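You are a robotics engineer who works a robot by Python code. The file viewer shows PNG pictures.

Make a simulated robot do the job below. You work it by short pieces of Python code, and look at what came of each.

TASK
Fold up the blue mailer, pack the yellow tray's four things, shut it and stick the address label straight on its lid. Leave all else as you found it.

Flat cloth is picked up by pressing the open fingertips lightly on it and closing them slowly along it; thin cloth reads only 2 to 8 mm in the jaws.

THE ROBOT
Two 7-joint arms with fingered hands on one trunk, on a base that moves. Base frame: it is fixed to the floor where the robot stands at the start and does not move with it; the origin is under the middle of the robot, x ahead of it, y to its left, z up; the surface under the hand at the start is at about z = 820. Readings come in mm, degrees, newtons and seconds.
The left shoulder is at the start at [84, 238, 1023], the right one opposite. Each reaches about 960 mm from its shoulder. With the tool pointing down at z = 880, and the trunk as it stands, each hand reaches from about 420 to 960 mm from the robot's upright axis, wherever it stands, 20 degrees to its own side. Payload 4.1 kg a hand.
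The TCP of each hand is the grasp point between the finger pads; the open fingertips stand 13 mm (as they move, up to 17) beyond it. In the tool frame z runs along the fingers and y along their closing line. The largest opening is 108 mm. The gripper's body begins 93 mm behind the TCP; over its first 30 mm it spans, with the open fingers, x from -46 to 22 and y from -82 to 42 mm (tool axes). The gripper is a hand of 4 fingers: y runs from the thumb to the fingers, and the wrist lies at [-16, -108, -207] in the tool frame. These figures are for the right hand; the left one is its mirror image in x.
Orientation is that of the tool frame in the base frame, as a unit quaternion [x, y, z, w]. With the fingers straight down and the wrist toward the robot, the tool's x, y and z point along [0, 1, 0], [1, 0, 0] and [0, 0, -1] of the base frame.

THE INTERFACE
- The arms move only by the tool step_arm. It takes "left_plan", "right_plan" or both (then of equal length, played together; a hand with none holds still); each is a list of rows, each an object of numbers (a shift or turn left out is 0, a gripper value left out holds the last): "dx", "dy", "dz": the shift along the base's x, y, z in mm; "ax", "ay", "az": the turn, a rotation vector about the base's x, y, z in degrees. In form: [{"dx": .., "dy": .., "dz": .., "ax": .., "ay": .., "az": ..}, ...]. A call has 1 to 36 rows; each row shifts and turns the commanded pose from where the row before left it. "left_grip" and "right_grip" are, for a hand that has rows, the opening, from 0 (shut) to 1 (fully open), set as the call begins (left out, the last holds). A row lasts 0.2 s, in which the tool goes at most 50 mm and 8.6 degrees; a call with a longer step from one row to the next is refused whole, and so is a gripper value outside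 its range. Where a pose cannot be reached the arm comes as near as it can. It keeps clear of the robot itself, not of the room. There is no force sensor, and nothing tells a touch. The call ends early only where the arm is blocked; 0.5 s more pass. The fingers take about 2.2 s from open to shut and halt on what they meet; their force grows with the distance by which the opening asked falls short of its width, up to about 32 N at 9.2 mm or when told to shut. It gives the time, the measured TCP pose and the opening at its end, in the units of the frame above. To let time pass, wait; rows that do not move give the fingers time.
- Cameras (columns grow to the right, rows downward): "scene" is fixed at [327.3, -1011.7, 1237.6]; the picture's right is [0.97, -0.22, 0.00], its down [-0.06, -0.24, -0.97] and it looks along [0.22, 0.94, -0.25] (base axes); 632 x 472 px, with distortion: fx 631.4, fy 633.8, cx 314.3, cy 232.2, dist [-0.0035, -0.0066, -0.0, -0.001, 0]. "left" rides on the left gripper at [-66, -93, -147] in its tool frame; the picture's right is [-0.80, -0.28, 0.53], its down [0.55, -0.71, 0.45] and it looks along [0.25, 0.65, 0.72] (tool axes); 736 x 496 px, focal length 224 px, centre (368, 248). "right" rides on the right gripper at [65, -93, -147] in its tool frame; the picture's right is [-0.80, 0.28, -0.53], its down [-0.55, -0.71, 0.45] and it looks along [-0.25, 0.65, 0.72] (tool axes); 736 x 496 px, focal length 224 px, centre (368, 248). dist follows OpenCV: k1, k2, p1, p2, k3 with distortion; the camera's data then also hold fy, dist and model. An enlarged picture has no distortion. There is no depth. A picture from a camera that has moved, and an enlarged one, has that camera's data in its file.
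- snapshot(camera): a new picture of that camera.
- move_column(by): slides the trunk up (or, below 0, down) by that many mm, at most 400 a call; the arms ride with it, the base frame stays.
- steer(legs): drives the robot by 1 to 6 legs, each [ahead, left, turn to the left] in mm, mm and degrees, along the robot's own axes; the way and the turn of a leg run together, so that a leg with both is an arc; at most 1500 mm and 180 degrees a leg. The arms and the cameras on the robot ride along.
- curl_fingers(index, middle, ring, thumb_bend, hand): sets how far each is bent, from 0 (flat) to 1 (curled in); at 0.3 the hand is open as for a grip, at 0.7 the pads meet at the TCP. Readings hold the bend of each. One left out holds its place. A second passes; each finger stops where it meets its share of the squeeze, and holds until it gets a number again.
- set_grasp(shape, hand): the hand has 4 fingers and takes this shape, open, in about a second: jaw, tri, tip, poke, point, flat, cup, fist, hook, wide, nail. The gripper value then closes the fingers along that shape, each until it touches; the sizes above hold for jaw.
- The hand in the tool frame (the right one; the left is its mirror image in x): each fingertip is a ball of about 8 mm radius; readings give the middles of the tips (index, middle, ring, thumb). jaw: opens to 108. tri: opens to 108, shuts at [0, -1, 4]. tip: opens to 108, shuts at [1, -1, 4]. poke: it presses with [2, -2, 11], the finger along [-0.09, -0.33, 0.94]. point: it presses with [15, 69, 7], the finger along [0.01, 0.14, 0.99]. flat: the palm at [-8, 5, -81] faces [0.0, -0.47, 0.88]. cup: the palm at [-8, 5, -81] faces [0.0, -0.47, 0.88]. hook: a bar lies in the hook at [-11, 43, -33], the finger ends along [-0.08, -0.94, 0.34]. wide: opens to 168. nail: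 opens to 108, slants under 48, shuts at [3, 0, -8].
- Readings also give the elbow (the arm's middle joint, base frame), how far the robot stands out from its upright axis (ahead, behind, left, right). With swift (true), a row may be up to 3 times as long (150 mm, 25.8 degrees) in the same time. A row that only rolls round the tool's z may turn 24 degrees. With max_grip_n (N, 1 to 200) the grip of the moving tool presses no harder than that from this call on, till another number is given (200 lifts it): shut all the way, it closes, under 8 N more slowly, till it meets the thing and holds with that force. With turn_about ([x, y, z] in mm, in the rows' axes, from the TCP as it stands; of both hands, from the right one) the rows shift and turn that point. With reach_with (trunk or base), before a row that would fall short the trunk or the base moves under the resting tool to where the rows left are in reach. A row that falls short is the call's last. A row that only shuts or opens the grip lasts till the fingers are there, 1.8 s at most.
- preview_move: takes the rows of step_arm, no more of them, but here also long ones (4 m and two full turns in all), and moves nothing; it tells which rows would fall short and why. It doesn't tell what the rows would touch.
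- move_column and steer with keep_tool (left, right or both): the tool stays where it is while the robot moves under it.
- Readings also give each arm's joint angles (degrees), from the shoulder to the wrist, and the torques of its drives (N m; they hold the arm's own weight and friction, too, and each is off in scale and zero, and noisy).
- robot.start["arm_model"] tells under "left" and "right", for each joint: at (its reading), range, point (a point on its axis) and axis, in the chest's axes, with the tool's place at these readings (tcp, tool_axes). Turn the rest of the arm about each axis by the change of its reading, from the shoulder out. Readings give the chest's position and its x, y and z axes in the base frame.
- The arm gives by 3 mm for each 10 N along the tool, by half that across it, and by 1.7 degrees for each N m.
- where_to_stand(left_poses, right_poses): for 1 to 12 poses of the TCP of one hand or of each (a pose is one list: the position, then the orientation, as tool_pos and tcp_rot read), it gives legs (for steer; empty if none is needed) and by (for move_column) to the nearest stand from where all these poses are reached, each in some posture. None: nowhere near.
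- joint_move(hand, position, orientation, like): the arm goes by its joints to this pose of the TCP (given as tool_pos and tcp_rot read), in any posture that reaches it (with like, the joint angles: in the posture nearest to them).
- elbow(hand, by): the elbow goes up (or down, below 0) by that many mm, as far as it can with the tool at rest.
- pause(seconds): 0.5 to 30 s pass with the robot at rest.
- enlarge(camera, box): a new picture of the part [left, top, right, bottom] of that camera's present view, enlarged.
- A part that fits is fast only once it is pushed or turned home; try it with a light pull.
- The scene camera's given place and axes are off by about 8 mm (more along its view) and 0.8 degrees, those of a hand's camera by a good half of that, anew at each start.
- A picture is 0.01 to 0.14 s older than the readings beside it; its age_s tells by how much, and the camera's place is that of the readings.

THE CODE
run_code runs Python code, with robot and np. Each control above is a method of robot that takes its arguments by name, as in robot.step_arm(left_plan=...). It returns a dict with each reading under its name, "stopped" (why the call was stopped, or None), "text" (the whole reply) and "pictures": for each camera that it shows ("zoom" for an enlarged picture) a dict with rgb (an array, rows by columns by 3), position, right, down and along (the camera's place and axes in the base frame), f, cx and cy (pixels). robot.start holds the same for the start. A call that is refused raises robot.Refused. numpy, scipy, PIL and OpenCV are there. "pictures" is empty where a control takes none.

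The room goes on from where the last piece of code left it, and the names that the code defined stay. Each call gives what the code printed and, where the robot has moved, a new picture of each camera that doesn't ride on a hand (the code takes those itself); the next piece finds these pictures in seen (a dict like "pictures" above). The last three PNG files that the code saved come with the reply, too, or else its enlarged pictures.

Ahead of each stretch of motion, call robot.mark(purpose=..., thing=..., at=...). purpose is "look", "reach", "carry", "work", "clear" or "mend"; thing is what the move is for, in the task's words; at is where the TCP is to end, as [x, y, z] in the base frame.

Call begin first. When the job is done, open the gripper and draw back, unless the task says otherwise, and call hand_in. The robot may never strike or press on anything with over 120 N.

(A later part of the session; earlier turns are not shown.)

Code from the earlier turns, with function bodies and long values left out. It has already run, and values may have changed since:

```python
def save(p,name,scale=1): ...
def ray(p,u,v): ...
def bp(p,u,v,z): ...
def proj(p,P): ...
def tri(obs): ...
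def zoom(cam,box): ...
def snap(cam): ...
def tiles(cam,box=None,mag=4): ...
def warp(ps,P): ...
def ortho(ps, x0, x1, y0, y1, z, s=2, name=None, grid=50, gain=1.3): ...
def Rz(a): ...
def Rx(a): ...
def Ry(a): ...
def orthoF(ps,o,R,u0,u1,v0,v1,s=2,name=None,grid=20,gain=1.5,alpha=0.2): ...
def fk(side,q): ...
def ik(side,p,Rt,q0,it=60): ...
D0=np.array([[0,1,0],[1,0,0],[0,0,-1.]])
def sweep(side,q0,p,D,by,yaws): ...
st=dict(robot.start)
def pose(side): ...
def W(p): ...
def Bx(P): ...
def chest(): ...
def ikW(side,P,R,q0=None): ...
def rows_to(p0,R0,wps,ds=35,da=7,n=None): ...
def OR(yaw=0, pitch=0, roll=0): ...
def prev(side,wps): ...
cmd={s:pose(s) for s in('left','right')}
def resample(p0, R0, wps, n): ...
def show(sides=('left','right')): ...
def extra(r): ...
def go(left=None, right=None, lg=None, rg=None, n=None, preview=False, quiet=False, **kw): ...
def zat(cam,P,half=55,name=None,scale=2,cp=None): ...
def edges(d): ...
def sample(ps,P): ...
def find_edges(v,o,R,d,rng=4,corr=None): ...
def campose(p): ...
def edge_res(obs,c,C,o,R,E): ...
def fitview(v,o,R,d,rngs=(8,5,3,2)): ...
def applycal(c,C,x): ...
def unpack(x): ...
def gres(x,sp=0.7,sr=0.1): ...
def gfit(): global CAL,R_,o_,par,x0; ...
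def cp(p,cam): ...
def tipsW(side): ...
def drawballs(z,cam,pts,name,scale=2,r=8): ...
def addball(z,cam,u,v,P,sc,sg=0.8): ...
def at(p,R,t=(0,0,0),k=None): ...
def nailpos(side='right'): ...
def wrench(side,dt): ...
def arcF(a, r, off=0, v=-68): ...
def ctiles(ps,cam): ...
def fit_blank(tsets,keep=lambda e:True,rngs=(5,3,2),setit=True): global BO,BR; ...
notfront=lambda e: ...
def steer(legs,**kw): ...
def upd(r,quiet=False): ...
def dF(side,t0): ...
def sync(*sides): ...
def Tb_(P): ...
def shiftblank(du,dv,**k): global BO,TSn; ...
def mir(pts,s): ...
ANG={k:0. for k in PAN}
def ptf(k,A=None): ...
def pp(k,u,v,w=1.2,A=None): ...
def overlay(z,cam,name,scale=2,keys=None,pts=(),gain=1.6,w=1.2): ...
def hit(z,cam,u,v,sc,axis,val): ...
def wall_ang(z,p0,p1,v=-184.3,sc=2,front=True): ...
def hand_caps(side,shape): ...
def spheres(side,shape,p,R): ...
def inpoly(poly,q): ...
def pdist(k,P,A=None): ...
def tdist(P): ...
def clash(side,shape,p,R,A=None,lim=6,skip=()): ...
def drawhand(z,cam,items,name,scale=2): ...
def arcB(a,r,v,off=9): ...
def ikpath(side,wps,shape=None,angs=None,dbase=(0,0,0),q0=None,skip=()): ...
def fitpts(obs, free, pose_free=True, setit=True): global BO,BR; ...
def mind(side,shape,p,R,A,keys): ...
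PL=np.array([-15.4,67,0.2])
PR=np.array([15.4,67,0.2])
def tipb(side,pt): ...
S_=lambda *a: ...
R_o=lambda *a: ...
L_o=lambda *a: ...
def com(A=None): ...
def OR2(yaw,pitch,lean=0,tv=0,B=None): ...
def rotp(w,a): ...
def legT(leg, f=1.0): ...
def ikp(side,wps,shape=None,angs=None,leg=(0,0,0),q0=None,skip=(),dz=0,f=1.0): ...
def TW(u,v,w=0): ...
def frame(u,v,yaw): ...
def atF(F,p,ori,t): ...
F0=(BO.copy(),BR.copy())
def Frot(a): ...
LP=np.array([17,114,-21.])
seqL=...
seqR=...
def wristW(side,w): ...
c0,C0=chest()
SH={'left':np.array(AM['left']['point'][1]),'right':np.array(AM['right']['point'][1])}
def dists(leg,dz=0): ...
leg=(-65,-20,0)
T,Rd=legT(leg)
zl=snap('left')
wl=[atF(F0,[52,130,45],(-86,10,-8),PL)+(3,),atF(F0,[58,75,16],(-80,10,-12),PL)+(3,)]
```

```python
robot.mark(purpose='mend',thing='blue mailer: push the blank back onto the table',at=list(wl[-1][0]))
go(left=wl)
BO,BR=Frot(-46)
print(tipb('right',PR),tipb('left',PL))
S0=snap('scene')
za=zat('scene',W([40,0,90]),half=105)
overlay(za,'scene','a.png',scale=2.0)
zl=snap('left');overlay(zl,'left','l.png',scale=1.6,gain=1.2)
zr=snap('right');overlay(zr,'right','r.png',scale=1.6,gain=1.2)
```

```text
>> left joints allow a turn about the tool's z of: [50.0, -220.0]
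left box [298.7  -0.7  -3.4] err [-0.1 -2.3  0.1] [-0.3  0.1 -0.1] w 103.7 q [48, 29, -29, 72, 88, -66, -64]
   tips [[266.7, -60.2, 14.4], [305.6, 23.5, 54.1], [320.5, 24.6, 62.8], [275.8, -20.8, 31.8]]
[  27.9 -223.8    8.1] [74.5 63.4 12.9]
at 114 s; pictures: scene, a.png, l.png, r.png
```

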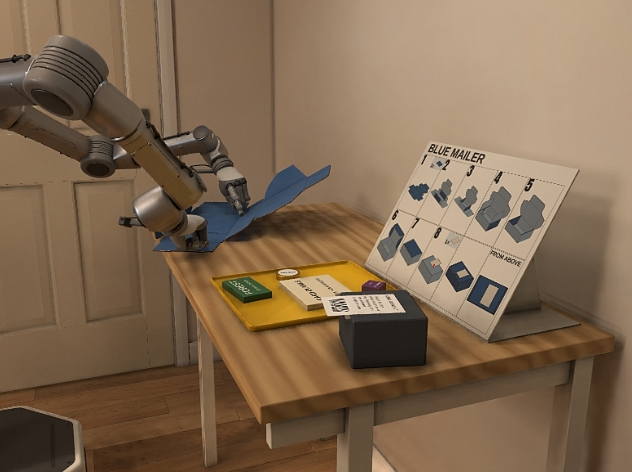

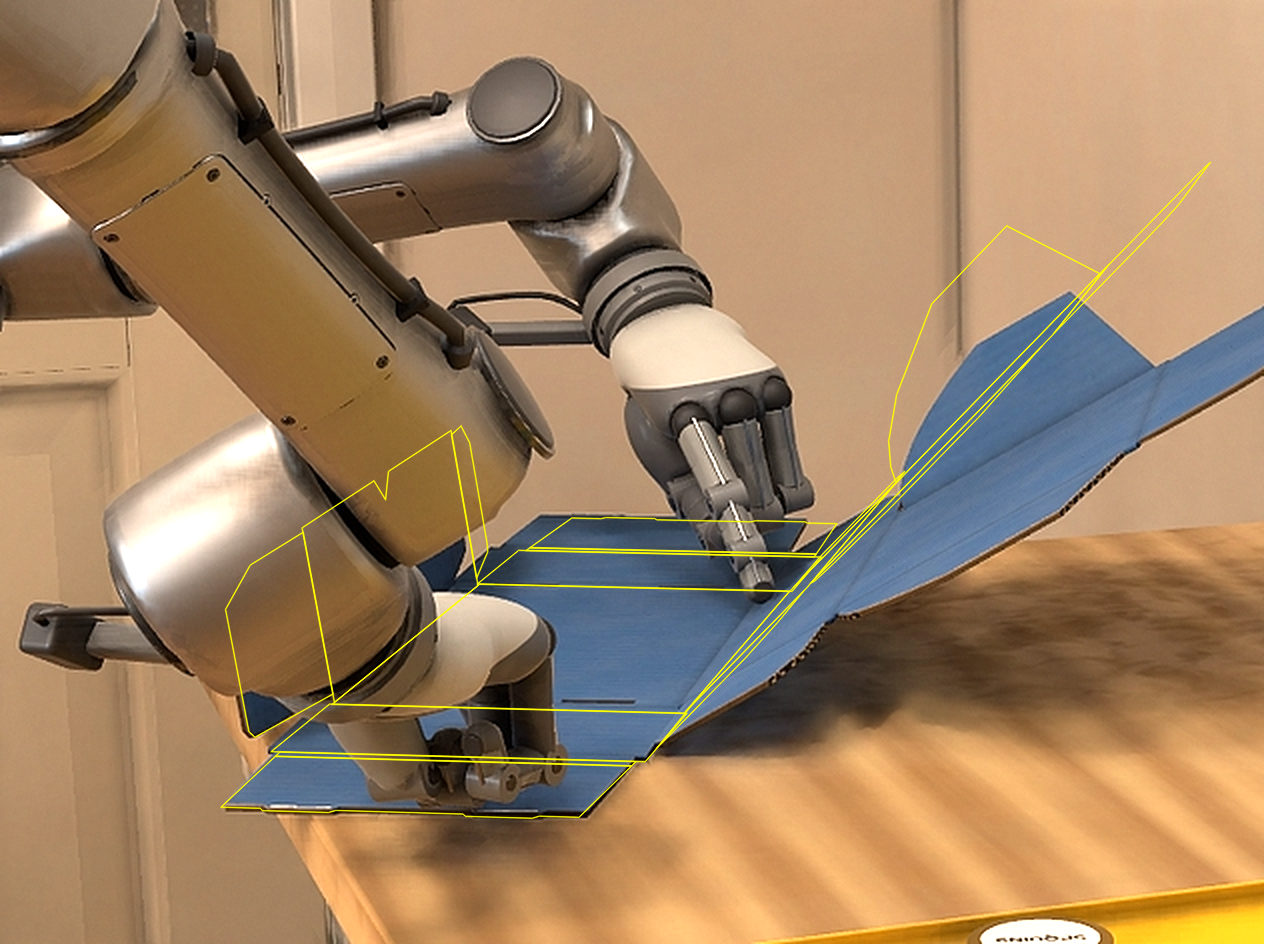

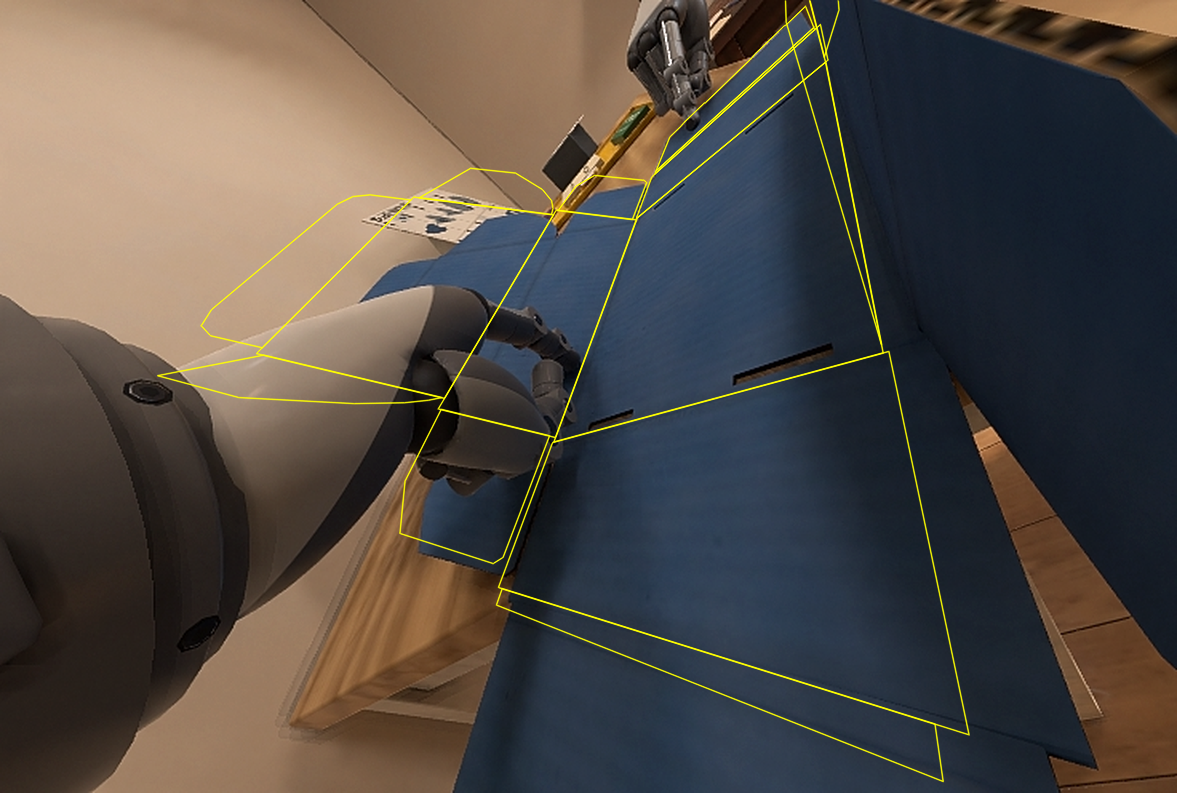

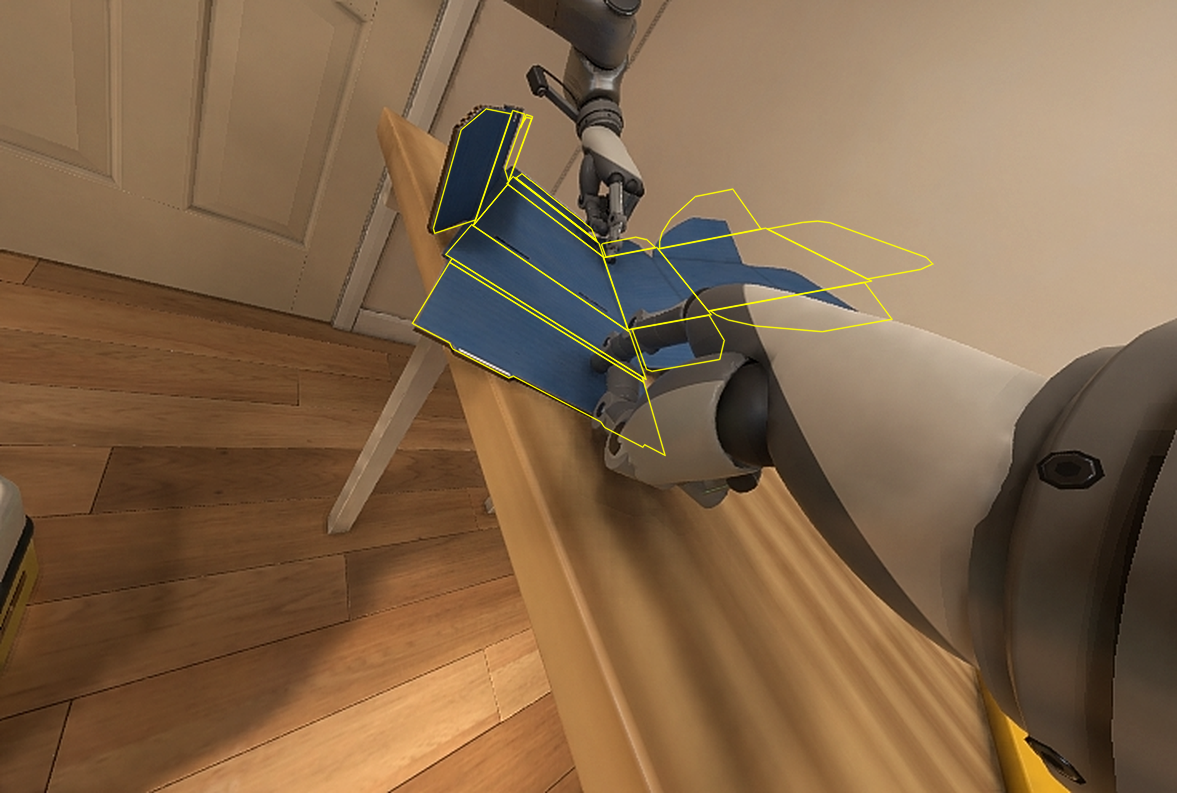

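```python
obs=[S_(225,809,'IR',-70.5,-273.8,1.2),S_(585,818,'IR',70.5,-273.8,1.2),S_(540,516,'IL',-70.5,273.8,1.2),S_(807,521,'IL',70.5,273.8,1.2),S_(1070,292,'dL',271.8,171.9,1.2),S_(973,351,'dL',219,171.9,1.2),
S_(1160,364,'lid',302,105,1.2),S_(1140,445,'lid',302,-105,1.2),S_(1060,516,'dR',271.8,-171.9,1.2),S_(772,684,'eBR',135.2,-184.3,1.2),
R_o(413,324,'IR',-70.5,-273.8,1.2),R_o(725,221,'dL',271.8,171.9,1.2),R_o(431,232,'eFR',-81,-182,1.2),R_o(455,127,'eFR',-135.2,-184.3,1.2),L_o(1098,769,'SL',-77.5,193,2.4),L_o(419,552,'eBL',135.2,184.3,1.2)]
ANG.update(B=33)
for i in range(2): fitpts(obs,['B','lid','dL','eFR','F'])
print(Tb_(BO),np.degrees(np.arctan2(BR[1,0],BR[0,0]))-9.15)
overlay(za,'scene','a.png',scale=2.0);overlay(zl,'left','l.png',scale=1.6,gain=1.2)
print(tipb('right',PR),tipb('left',PL))
```

```text
shift [-7.3  0.8  2. ] {'B': 29.5, 'lid': 1.7, 'dL': 45.1, 'eFR': -9.9, 'F': 81.1} res [0.4 1.3 0.8 0.5 0.6 1.5 3.3 1.9 0.6 1.4 0.9 0.6 0.  0.1 1.9 0.6]
shift [-0.  0.  0.] {'B': 29.5, 'lid': 1.7, 'dL': 45.1, 'eFR': -9.9, 'F': 81.1} res [0.4 1.3 0.8 0.5 0.6 1.5 3.3 1.9 0.6 1.4 0.9 0.6 0.  0.1 1.9 0.6]
[-39.64560027 174.65694744   0.        ] -24.776391992213345
[  27.5 -225.7    8.1] [83.8 59.8 12.9]
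at 114 s; pictures: a.png, l.png
```

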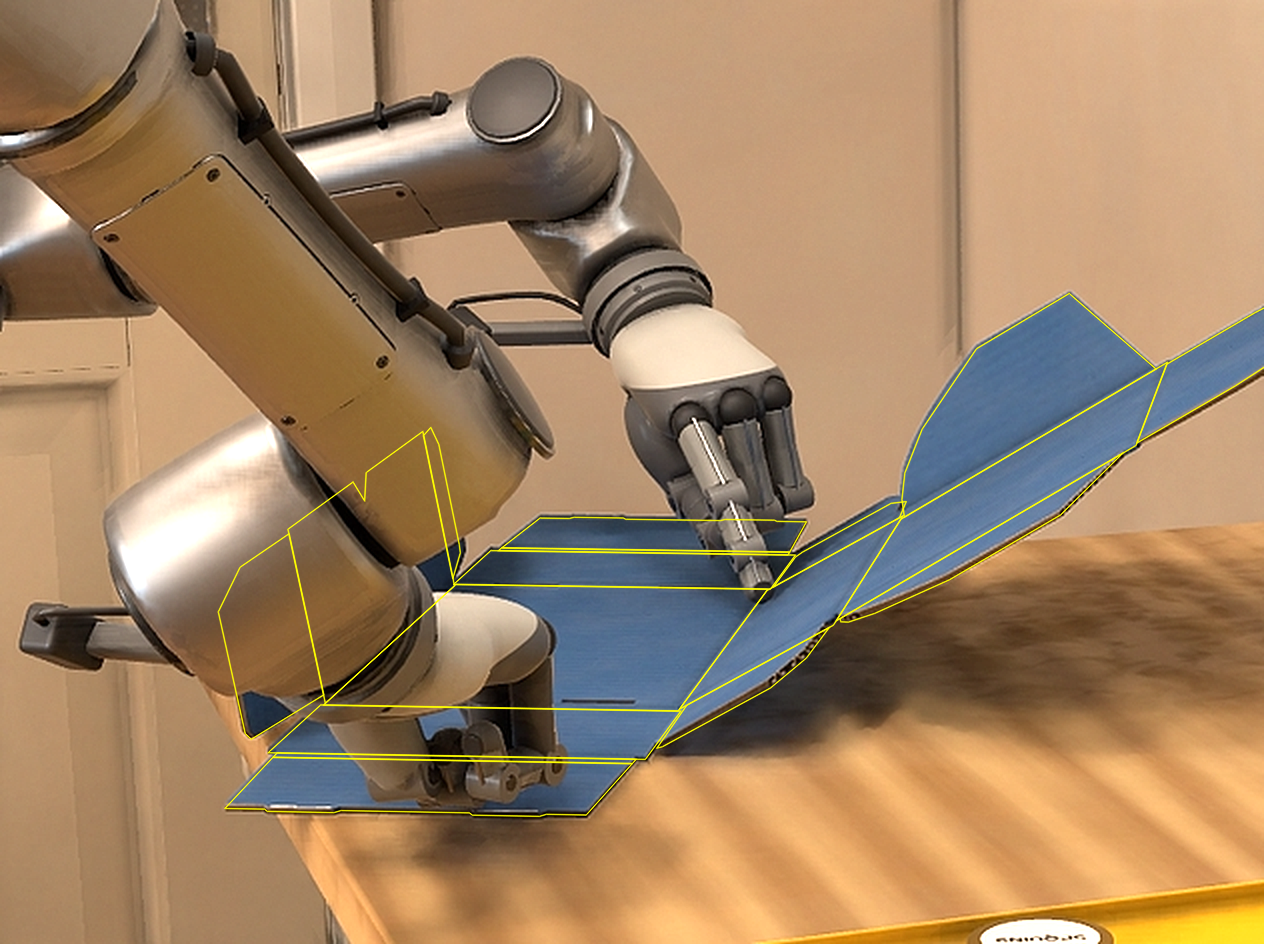

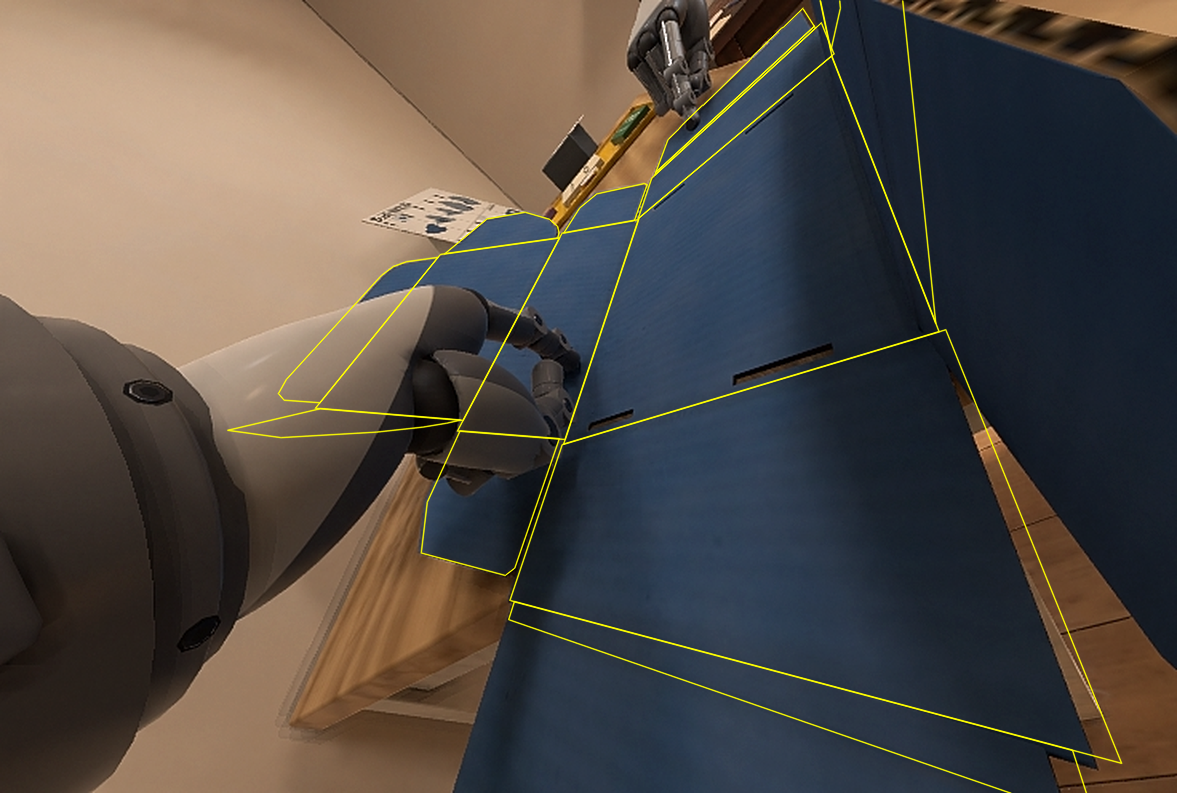

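```python
sync('left')
def A_(p,ori,t,k=None): return at(p,OR2(*ori),t,k)
def ori_of(R):
    M=BR.T@R@D0.T
    y=np.degrees(np.arctan2(M[1,0],M[0,0]));return y
print(ori_of(cmd['right'][1]),ori_of(cmd['left'][1]))
wl=[A_([55,55,55],(-57,10,-8),PL,2),A_([-10,30,98],(-52,10,0),PL,2),A_([-92,-15,100],(-45,12),PL,3),A_([-108,-40,50],(-36,15),PL,2),A_([-96,-45,16],(-30,17),PL,2),A_([-88.5,-45,12.5],(-30,17),PL,1)]
ikp('left',wl,'point')
wr=[A_([32,-226,45],(78,17),PR,3),A_([85,-250,100],(90,25),PR,9)]
ikp('right',wr,'point')
r=go(left=wl,right=wr,preview=True)
```

```text
76.31691666243745 -61.45710044813527
[ 34 119  40] [ 49  37 -34  83  91 -65 -51] e 0.0 mg 50 elbT [-300.  559.  179.] 
[-39  92  87] [ 50  49 -41 104  91 -62 -27] e 0.0 mg 40 elbT [-324.  622.  220.] 
[-127   42   86] [ 42  60 -46 128  75 -49  -2] e 0.0 mg 16 elbT [-385.  681.  229.] 
[-151   11   33] [ 32  58 -53 133  46 -44  17] e 0.0 mg 11 elbT [-421.  680.  180.] 
[-144    0   -3] [ 28  53 -56 130  31 -42  26] e 0.0 mg 14 elbT [-436.  665.  143.] 
[-136    0   -7] [ 29  53 -58 129  30 -41  27] e 0.0 mg 15 elbT [-428.  663.  147.] index/F:0 index/table:4
[  34 -292   26] [  92   77 -123  109 -143  -10 -129] e 0.0 mg 21 elbT [-369. -391.  451.] 
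[ 100 -311   72] [  95   76 -125   92 -157  -38 -117] e 0.0 mg 7 elbT [-362. -383.  460.] 
every row is in reach
left fingertips at the last pose, as now bent (base frame): [[311.0, 680.0, 834.0], [266.0, 762.0, 869.0], [275.0, 776.0, 876.0], [285.0, 712.0, 851.0]]
right fingertips at the last pose, as now bent (base frame): [[426.0, 437.0, 930.0], [425.0, 338.0, 950.0], [439.0, 328.0, 955.0], [418.0, 393.0, 942.0]]
at 114 s; pictures: scene
```

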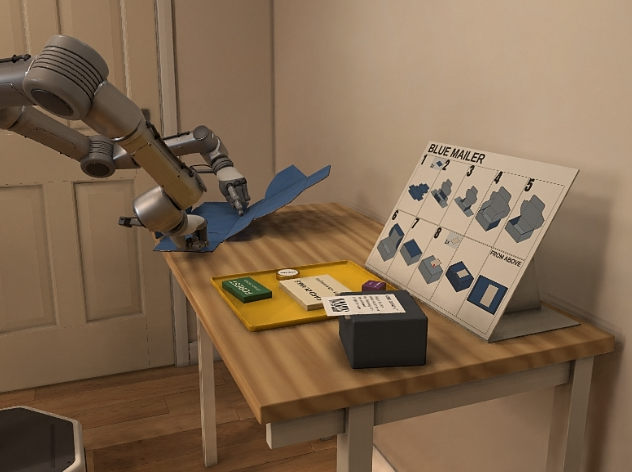

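```python
_hc=hand_caps
def hand_caps(side,shape):
    if shape!='long': return _hc(side,shape)
    m=1 if side=='right' else -1
    C=[c for c in _hc(side,'point') if c[3]!='index']
    C.append((np.array([8*m,38,-90.]),LP*[m,1,1],9,'index'));return C
leg=(25,-140,0)
def underB(a,r,v,off=9.2): return arcB(a,r,v,off)
wr2=[A_([150,-245,75],(95,25),PR)]
qr=ikp('right',wr+wr2,'point')
path=[([185,-195,52],(100,33,0),30),([190,-140,47],(102,34,5),30),(arcB(30,120,-85,12),(103,35,8),30),(arcB(40,110,-70),(104,30,10),40),(arcB(55,95,-60),(103,22,12),55),(arcB(70,82,-55),(100,15,12),70),(arcB(90,73,-50),(96,8,8),90),(arcB(115,71,-50),(92,2,0),115),(arcB(143,71,-50),(90,0,0),143)]
qr=ikp('right',[A_(p,o,LP) for p,o,b in path],'long',[{'B':b} for p,o,b in path],leg=leg,q0=qr)
print(ikp('left',wl[-1:],leg=leg,q0=[29,53,-58,129,30,-41,27]))
```

```text
[  34 -292   26] [  92   77 -123  109 -143  -10 -129] e 0.0 mg 21 elbT [-369. -391.  451.] 
[ 100 -311   72] [  95   76 -125   92 -157  -38 -117] e 0.0 mg 7 elbT [-362. -383.  460.] 
[ 171 -304   47] [  89   64 -125   67 -156  -54 -116] e 0.0 mg 8 elbT [-302. -339.  420.] 
[ 216 -275  -28] [  79   46 -119   56 -146  -55 -124] e 0.0 mg 18 elbT [-219. -401.  333.] middle/table:-3 ring/table:-3 thumb/table:-3
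[ 217 -217  -37] [  78   35 -120   41 -144  -62 -116] e 0.0 mg 20 elbT [-198. -340.  297.] middle/table:-13 ring/table:-15 thumb/table:-12
[ 209 -160  -36] [  76   26 -120   29 -144  -66 -109] e 0.0 mg 20 elbT [-192. -286.  270.] index/lid:3 index/dR:5 middle/table:-14 ring/table:-17 thumb/table:-11 wrist/table:5
[ 191 -151  -16] [  82   28 -123   39 -144  -60 -107] e 0.0 mg 20 elbT [-184. -289.  313.] index/lid:-0 index/dR:5 ring/table:4
[ 163 -152    5] [  91   30 -127   53 -145  -52 -103] e 0.0 mg 19 elbT [-181. -288.  373.] index/lid:-1
[ 137 -155   19] [  99   31 -132   65 -145  -42 -100] e 0.0 mg 15 elbT [-184. -278.  425.] index/B:0 index/lid:-1
[ 108 -158   34] [ 108   29 -137   77 -142  -30  -98] e 0.0 mg 10 elbT [-194. -251.  483.] index/B:-1 index/lid:-0
[  75 -163   44] [ 117   27 -140   89 -134  -15 -103] e 0.0 mg 7 elbT [-211. -217.  532.] index/B:-1 index/lid:0
[  42 -164   30] [ 117   26 -138   94 -129   -8 -106] e 0.0 mg 9 elbT [-211. -211.  530.] index/B:-1 index/lid:0
[-136    0   -7] [ 25  77 -59 131  41 -18  20] e 0.0 mg 13 elbT [-474.  606.  264.] 
[ 24.57734411  77.48172266 -59.35170568 130.70022702  41.09312727
 -18.06242099  19.65908305]
at 114 s; pictures: none, as the robot has not moved
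```

```python
wr=[A_([34,-228,40],(78,17),PR,3),A_([95,-255,55],(88,20),PR,4),A_([150,-262,50],(97,22),PR,5)]
ikp('right',wr,'point')
robot.mark(purpose='reach',thing='blue mailer: left finger as a stop at the front wall, right hand toward the back wall',at=list(wl[-1][0]))
go(left=wl,right=wr)
upd(robot.set_grasp(shape='flat',hand='right'))
def tipsT(side):
    p,R=pose(side);return np.array([R.T@(t-p) for t in tipsW(side)]).round(1)
print(tipsT('right'),st['right_bend'])
S0=snap('scene')
za=zat('scene',W([80,-60,70]),half=115)
overlay(za,'scene','a.png',scale=2.0)
zl=snap('left');overlay(zl,'left','l.png',scale=1.6,gain=1.2)
zr=snap('right');overlay(zr,'right','r.png',scale=1.6,gain=1.2)
```

```text
[  36 -294   21] [  91   77 -122  108 -143  -10 -129] e 0.0 mg 21 elbT [-368. -392.  447.] 
[ 108 -319   32] [  94   72 -128   89 -155  -35 -119] e 0.0 mg 9 elbT [-341. -369.  453.] 
[ 173 -322   25] [  88   62 -127   64 -157  -57 -117] e 0.0 mg 7 elbT [-294. -332.  411.] 
  >> left joints allow a turn about the tool's z of: [280.0, -80.0]
  >> right joints allow a turn about the tool's z of: [360.0, -70.0]
left box [-137.5    0.6   -7.1] err [-1.2  0.2 -0.2] [0.3 0.1 0.2] w 103.7 q [14, 34, -33, 130, 39, -62, 1]
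   tips [[-89.7, -44.5, 11.9], [-153.6, 22.9, 49.3], [-149.6, 38.5, 55.5], [-122.0, -21.8, 30.6]]
right box [ 175.1 -319.7   33. ] err [2.2 2.2 7.9] [2.2 0.6 0.1] w 103.8 q [87, 63, -124, 64, -158, -58, -116]
   tips [[153.6, -260.1, 61.0], [189.7, -350.9, 85.2], [207.4, -354.8, 90.2], [161.8, -303.5, 74.2]]
[[ 13.1 101.1 -24.5]
 [-11.9 105.6 -12.7]
 [-34.8  95.5 -17. ]
 [ 14.4  51.4 -29. ]] [0.02, 0.06, 0.09, 0.74]
at 118 s; pictures: scene, a.png, l.png, r.png
```

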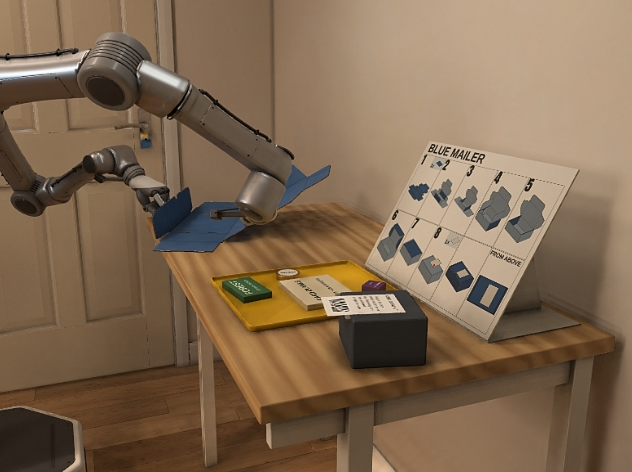

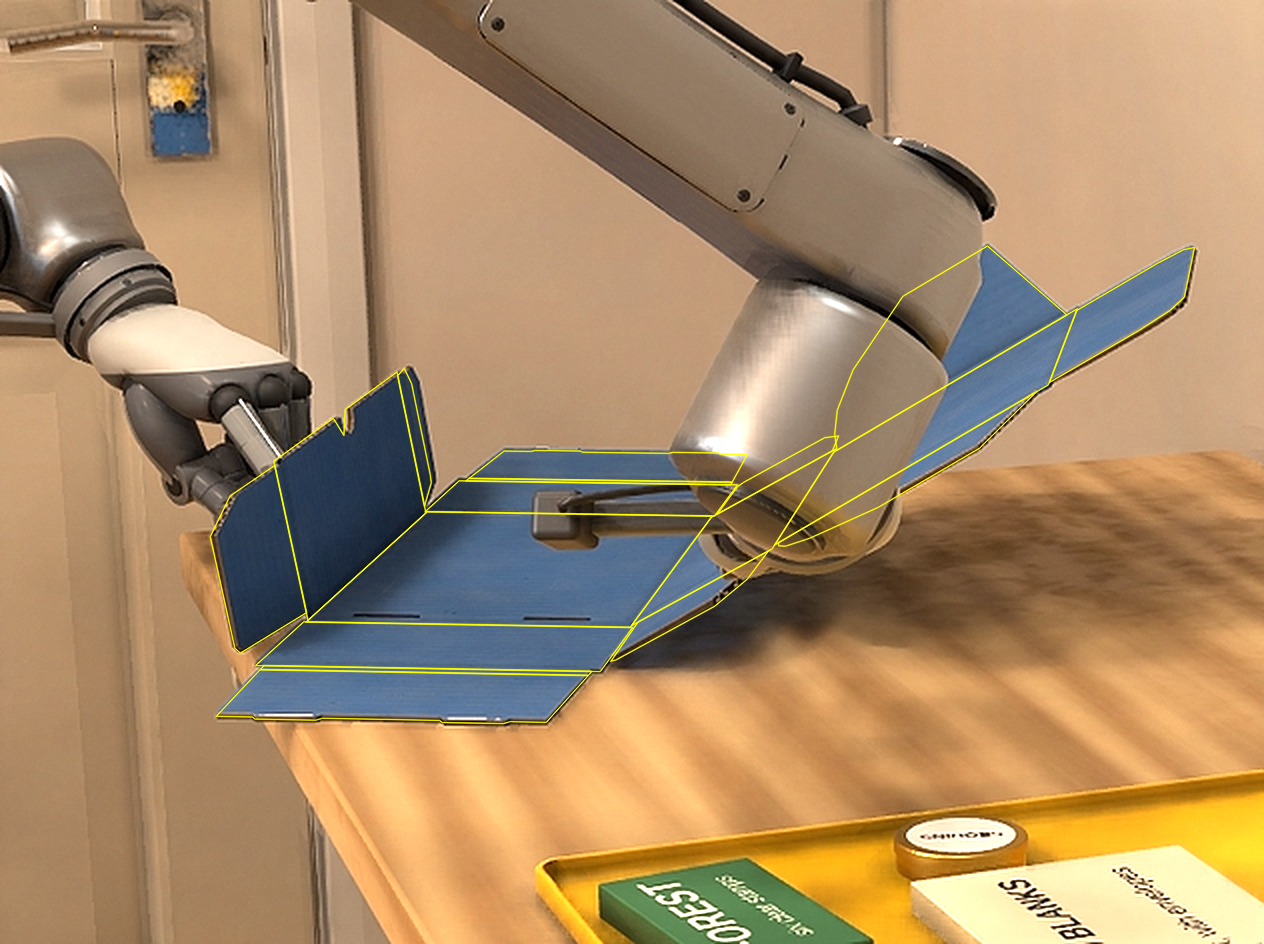

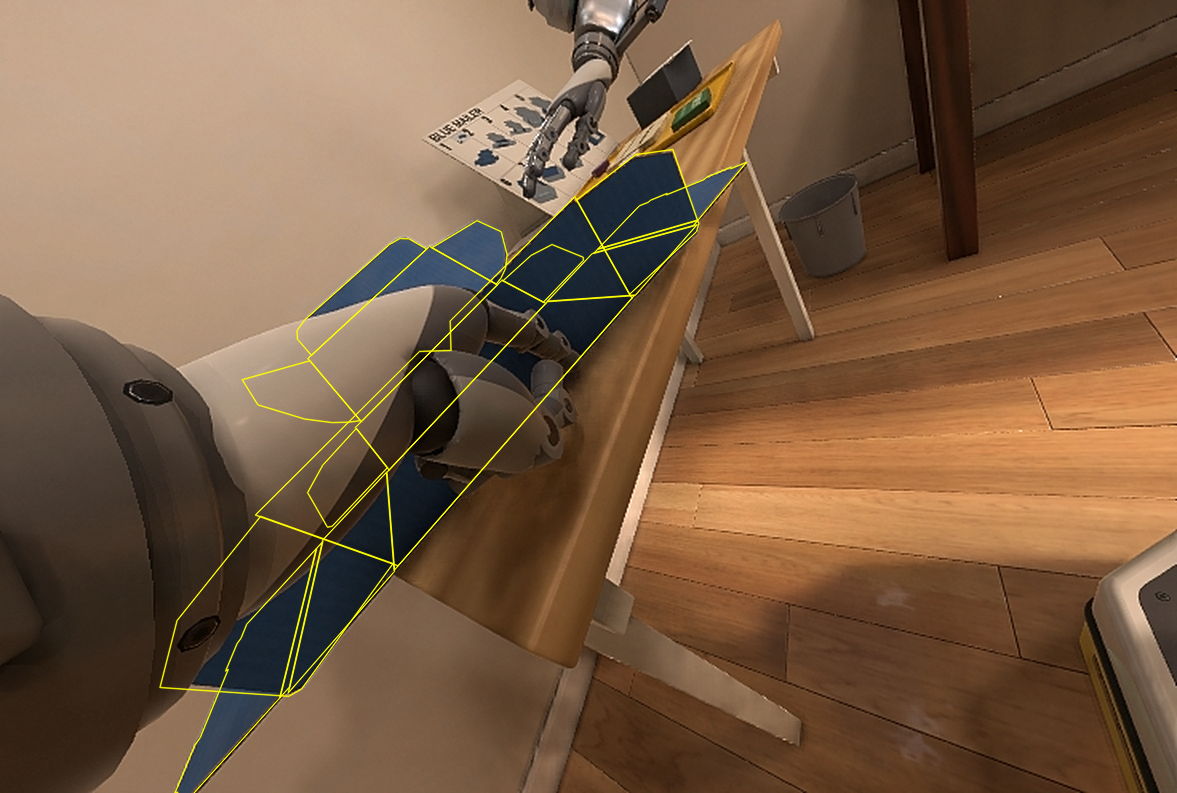

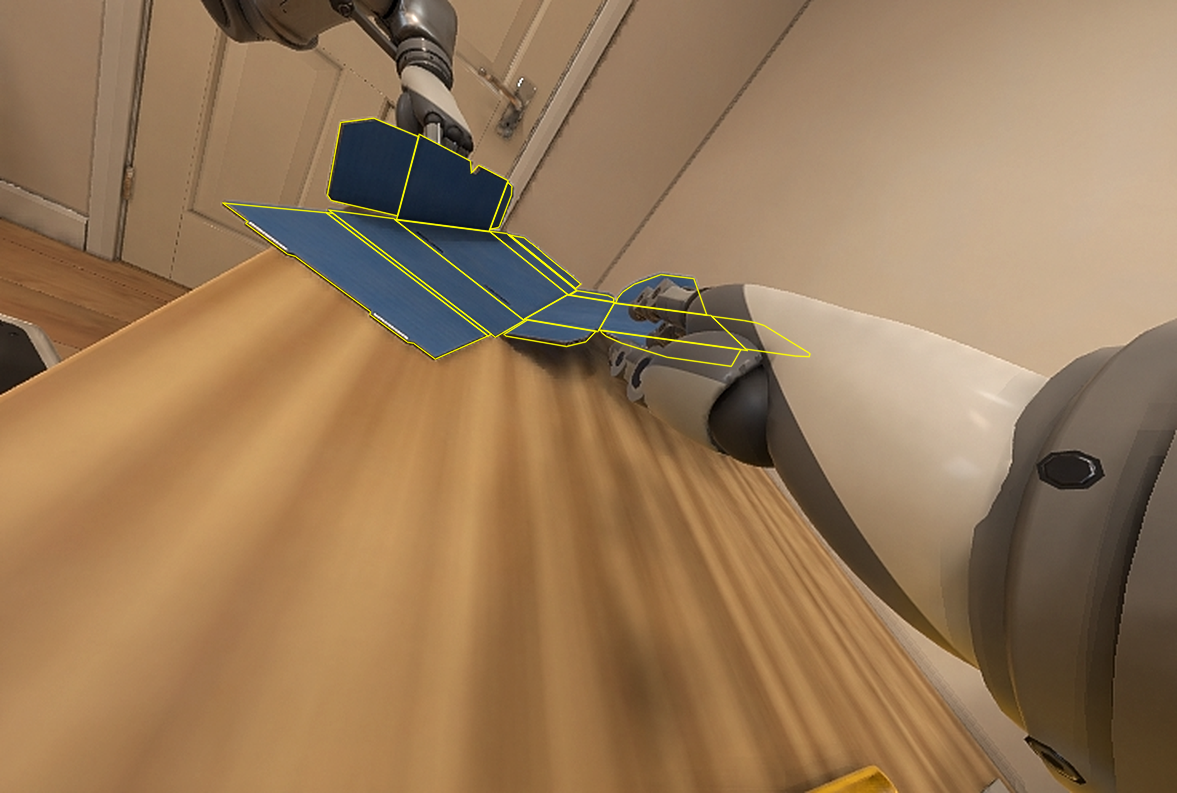

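```python
q=cp(zl,'left');print('bin',Tb_(bp(q,832/1.6,275/1.6,0)).round(),'legs',Tb_(bp(q,805/1.6,338/1.6,0)).round(),Tb_(bp(q,790/1.6,742/1.6,0)).round(),Tb_(bp(q,962/1.6,257/1.6,0)).round(),'robot',Tb_(np.r_[st['robot x, y, heading'][:2],0]).round())
robot.mark(purpose='reach',thing='blue mailer: stand so that the right hand reaches behind the back wall',at=list(pose('right')[0]))
steer([[25,-140,0]],keep_tool='both');sync('left','right');show()
print(tipsT('right'),st['right_bend'],tipb('left',PL))
zl=snap('left');z1=zoom('left',[290,0,440,140]);save(z1,'l.png',1.6)
S0=snap('scene')
```

```text
bin [ -109. -1091.  -820.] legs [ -30. -770. -820.] [ -41.  304. -820.] [-434. -977. -821.] robot [-679.  150. -820.]
base [-218.9  573.1    9.8] [-170.3  437.2    9.4]
left box [-1.375e+02  1.000e-01 -7.800e+00] err [0. 0. 0.] [0. 0. 0.] w 103.7 q [2, 52, -19, 133, 61, -52, -12]
   tips [[-89.8, -45.1, 11.2], [-153.6, 22.4, 48.6], [-149.5, 38.0, 54.8], [-122.0, -22.4, 29.9]]
right box [ 173.9 -320.5   32.5] err [0. 0. 0.] [0. 0. 0.] w 103.8 q [93, 59, -124, 83, -151, -38, -121]
   tips [[150.7, -239.0, 98.4], [174.0, -222.8, 98.0], [198.1, -231.6, 99.3], [155.7, -285.7, 81.9]]
[[ 13.1 103.4 -25.8]
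 [-12.  115.3 -20.1]
 [-34.8 105.2 -26.1]
 [ 13.9  53.8 -29.9]] [0.01, 0.0, 0.0, 0.7] [-89.6 -45.3  11.2]
at 122 s; pictures: scene, l.png
```

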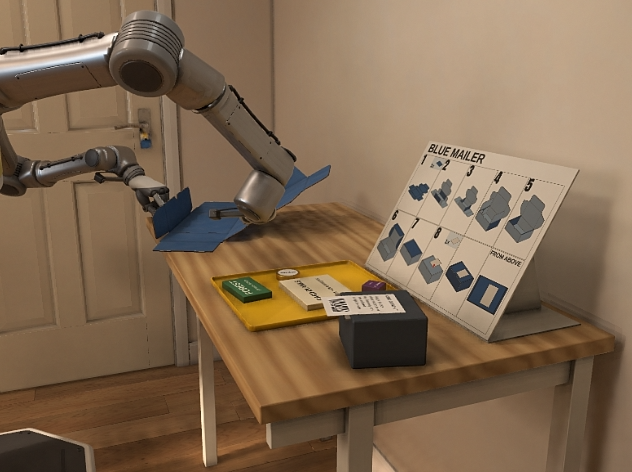

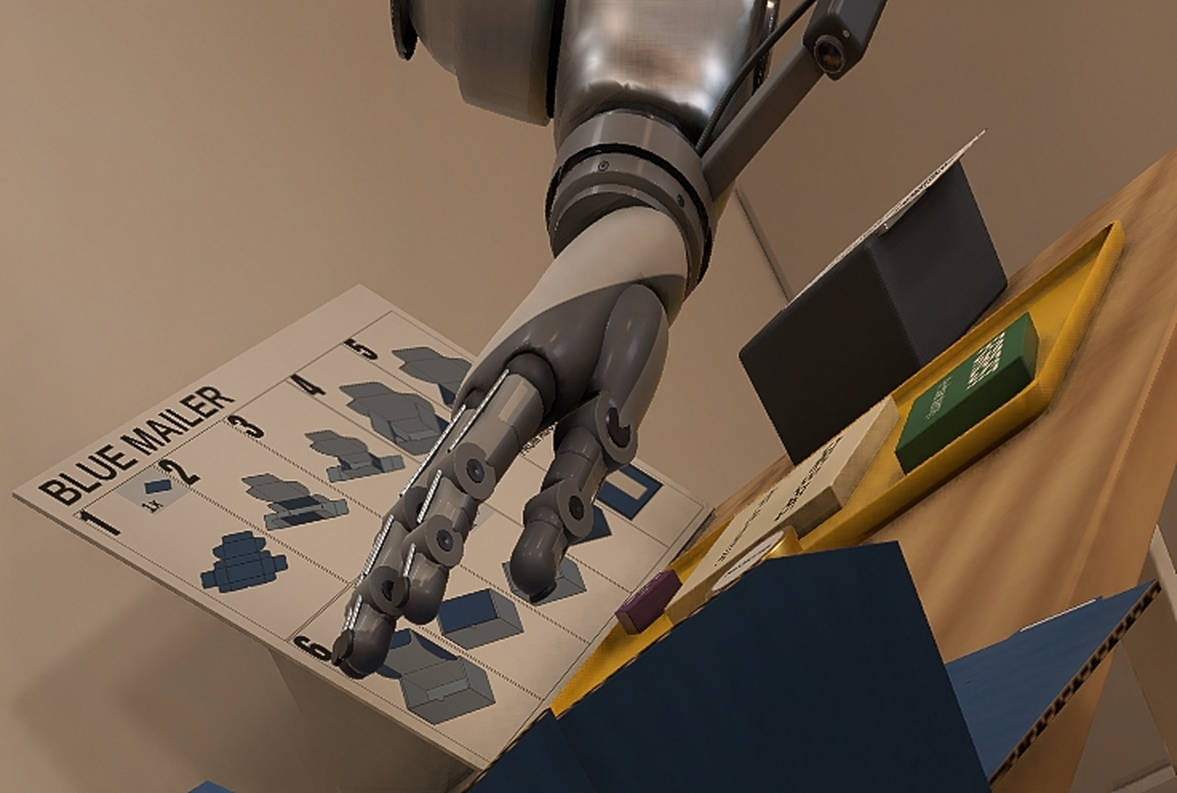

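```python
FI=np.array([13.1,103.4,-25.8]);FM=np.array([-12,115.3,-20.1]);FR=np.array([-34.8,105.2,-26.1])
_hc2=hand_caps
def hand_caps(side,shape):
    if shape!='flat': return _hc2(side,shape)
    m=np.array([1 if side=='right' else -1,1,1.])
    C=[c for c in _hc(side,'point') if c[3] in('palm','wrist','cam')]
    for a,b,n in (((8,38,-90),FI,'index'),((-14,38,-92),FM,'middle'),((-35,31,-82),FR,'ring')): C.append((np.array(a)*m,b*m,9,n))
    T=np.array([(6,-28,-102),(10,-2,-60),(12,27,-42),(14,54,-30)])*m
    C+=[(T[0],T[1],15,'thumb'),(T[1],T[2],10,'thumb'),(T[2],T[3],9,'thumb')]
    return C
pR,RR=pose('right');drawn=zl
path=[([178,-205,62],(99,26,0),30),([190,-165,47],(102,28,0),30),(arcB(30,122,-92,14),(106,28,0),30),(arcB(40,110,-75),(106,26,5),40),(arcB(55,95,-62),(104,20,10),55),(arcB(70,82,-55),(100,14,10),70),(arcB(90,73,-50),(96,8,8),90),(arcB(115,70,-48),(93,4,3),115),(arcB(130,70,-48),(92,2,2),130),(arcB(143,70,-48),(92,2,2),143)]
qr=ikp('right',[A_(p,o,FI) for p,o,b in path],'flat',[{'B':b} for p,o,b in path])
for b in (130,146): print(clash('left','point',*pose('left'),dict(ANG,B=b),lim=25))
```

```text
[ 204 -284   -7] [  87   49 -123   67 -148  -46 -122] e 0.0 mg 16 elbT [-223. -406.  384.] 
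[ 219 -240  -24] [  84   39 -124   52 -147  -54 -120] e 0.0 mg 17 elbT [-202. -357.  345.] 
[ 223 -165  -21] [  83   27 -125   34 -147  -61 -112] e 0.0 mg 17 elbT [-186. -279.  312.] index/lid:4 palm/dR:-1 index/dR:-2
[ 195 -150   -6] [  86   27 -126   41 -147  -58 -108] e 0.0 mg 17 elbT [-183. -278.  338.] index/lid:-0 palm/dR:-5 index/dR:0
[ 161 -145    9] [  93   29 -129   53 -146  -51 -103] e 0.0 mg 18 elbT [-182. -274.  382.] index/lid:-1 palm/dR:3 index/dR:4
[ 133 -145   21] [ 100   29 -133   65 -145  -40 -100] e 0.0 mg 14 elbT [-186. -265.  432.] index/B:0 index/lid:-1 palm/dR:6
[ 103 -147   31] [ 108   28 -137   76 -142  -30  -98] e 0.0 mg 10 elbT [-194. -241.  479.] index/B:-1 thumb/B:3 index/lid:-0 thumb/lid:4 thumb/eBR:5
[  72 -149   35] [ 114   26 -138   86 -136  -18 -101] e 0.0 mg 9 elbT [-205. -219.  513.] index/B:-1 thumb/B:1 index/lid:1 thumb/lid:3 thumb/eBR:5 thumb/dR:5
[  54 -150   31] [ 115   25 -138   89 -133  -14 -102] e 0.0 mg 9 elbT [-209. -207.  520.] index/B:-1 thumb/B:1 index/lid:1 thumb/lid:2 thumb/eBR:6 thumb/dR:5
[  41 -150   21] [ 114   25 -137   90 -132  -12 -105] e 0.0 mg 10 elbT [-205. -210.  512.] index/B:-1 thumb/B:1 index/lid:1 thumb/lid:3 thumb/dR:6
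index/base:7 index/F:1 middle/F:19 ring/F:16 palm/F:19 index/table:2 middle/table:21 ring/table:23 thumb/table:17
index/base:7 index/F:1 middle/F:19 ring/F:16 palm/F:19 middle/lid:22 palm/lid:13 middle/T:23 palm/T:14 index/table:2 middle/table:21 ring/table:23 thumb/table:17
at 122 s; pictures: none, as the robot has not moved
```

```python
path=[([180,-205,60],(100,27,0),30,2),([192,-165,44],(104,32,0),30,2),(arcB(30,122,-92,14),(108,33,0),30,2),(arcB(40,110,-78),(109,31,5),40,2),(arcB(55,95,-62),(105,22,10),55,2),(arcB(70,82,-55),(100,14,10),70,2),(arcB(90,73,-50),(96,6,8),90,2),(arcB(112,70,-48),(94,-2,4),112,3)]
wr=[A_(p,o,FI,k) for p,o,b,k in path]
qr=ikp('right',wr,'flat',[{'B':b} for p,o,b,k in path])
r=go(right=wr,preview=True)
if 'every row is in reach' in r['text']:
    robot.mark(purpose='work',thing='blue mailer: fold the back wall up',at=list(wr[-1][0]))
    go(right=wr)
    ANG['B']=112
    print(tipb('right',FI),tipb('left',PL))
    S0=snap('scene')
    za=zat('scene',W([0,-30,110]),half=115)
    overlay(za,'scene','a.png',scale=2.0)
    zl=snap('left');overlay(zl,'left','l.png',scale=1.6,gain=1.2)
    zr=snap('right');overlay(zr,'right','r.png',scale=1.6,gain=1.2)
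```

```text
[ 207 -282  -10] [  86   48 -123   64 -148  -48 -122] e 0.0 mg 16 elbT [-221. -402.  375.] 
[ 223 -234  -33] [  80   37 -122   44 -146  -61 -120] e 0.0 mg 18 elbT [-201. -347.  314.] thumb/table:2
[ 224 -157  -28] [  77   22 -121   20 -148  -70 -111] e 0.0 mg 16 elbT [-192. -258.  267.] index/lid:5 index/dR:5
[ 197 -145  -13] [  81   24 -123   30 -147  -67 -109] e 0.0 mg 17 elbT [-186. -266.  298.] index/lid:-0 palm/dR:5 index/dR:3
[ 162 -142    6] [  91   28 -128   51 -146  -53 -104] e 0.0 mg 18 elbT [-182. -276.  370.] index/lid:-1 palm/dR:6 index/dR:5
[ 133 -145   21] [ 100   29 -133   65 -145  -40 -100] e 0.0 mg 14 elbT [-186. -265.  432.] index/B:0 index/lid:-1 palm/dR:6
[ 103 -148   35] [ 109   26 -139   76 -142  -30  -95] e 0.0 mg 8 elbT [-196. -230.  487.] index/B:-1 thumb/B:3 index/lid:-0 thumb/lid:4 thumb/eBR:6 thumb/dR:6
[  77 -151   46] [ 118   20 -144   83 -141  -24  -90] e 0.0 mg 3 elbT [-215. -175.  529.] index/B:-1 thumb/B:4 index/lid:1 thumb/lid:4
every row is in reach
right fingertips at the last pose, as now bent (base frame): [[452.0, 637.0, 890.0], [479.0, 643.0, 883.0], [499.0, 629.0, 887.0], [442.0, 589.0, 896.0]]
  >> right joints allow a turn about the tool's z of: [360.0, -80.0]
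right box [  77.  -149.2   47.2] err [-0.1  1.9  1.3] [ 0.2  0.1 -0.3] w 0.1 q [119, 21, -144, 84, -140, -24, -91]
   tips [[58.9, -45.0, 73.6], [82.7, -32.8, 63.4], [106.8, -41.5, 66.6], [62.2, -96.6, 76.6]]
[ 58.9 -46.1  71.2] [-91.5 -43.9  10. ]
at 126 s; pictures: scene, a.png, l.png, r.png
```

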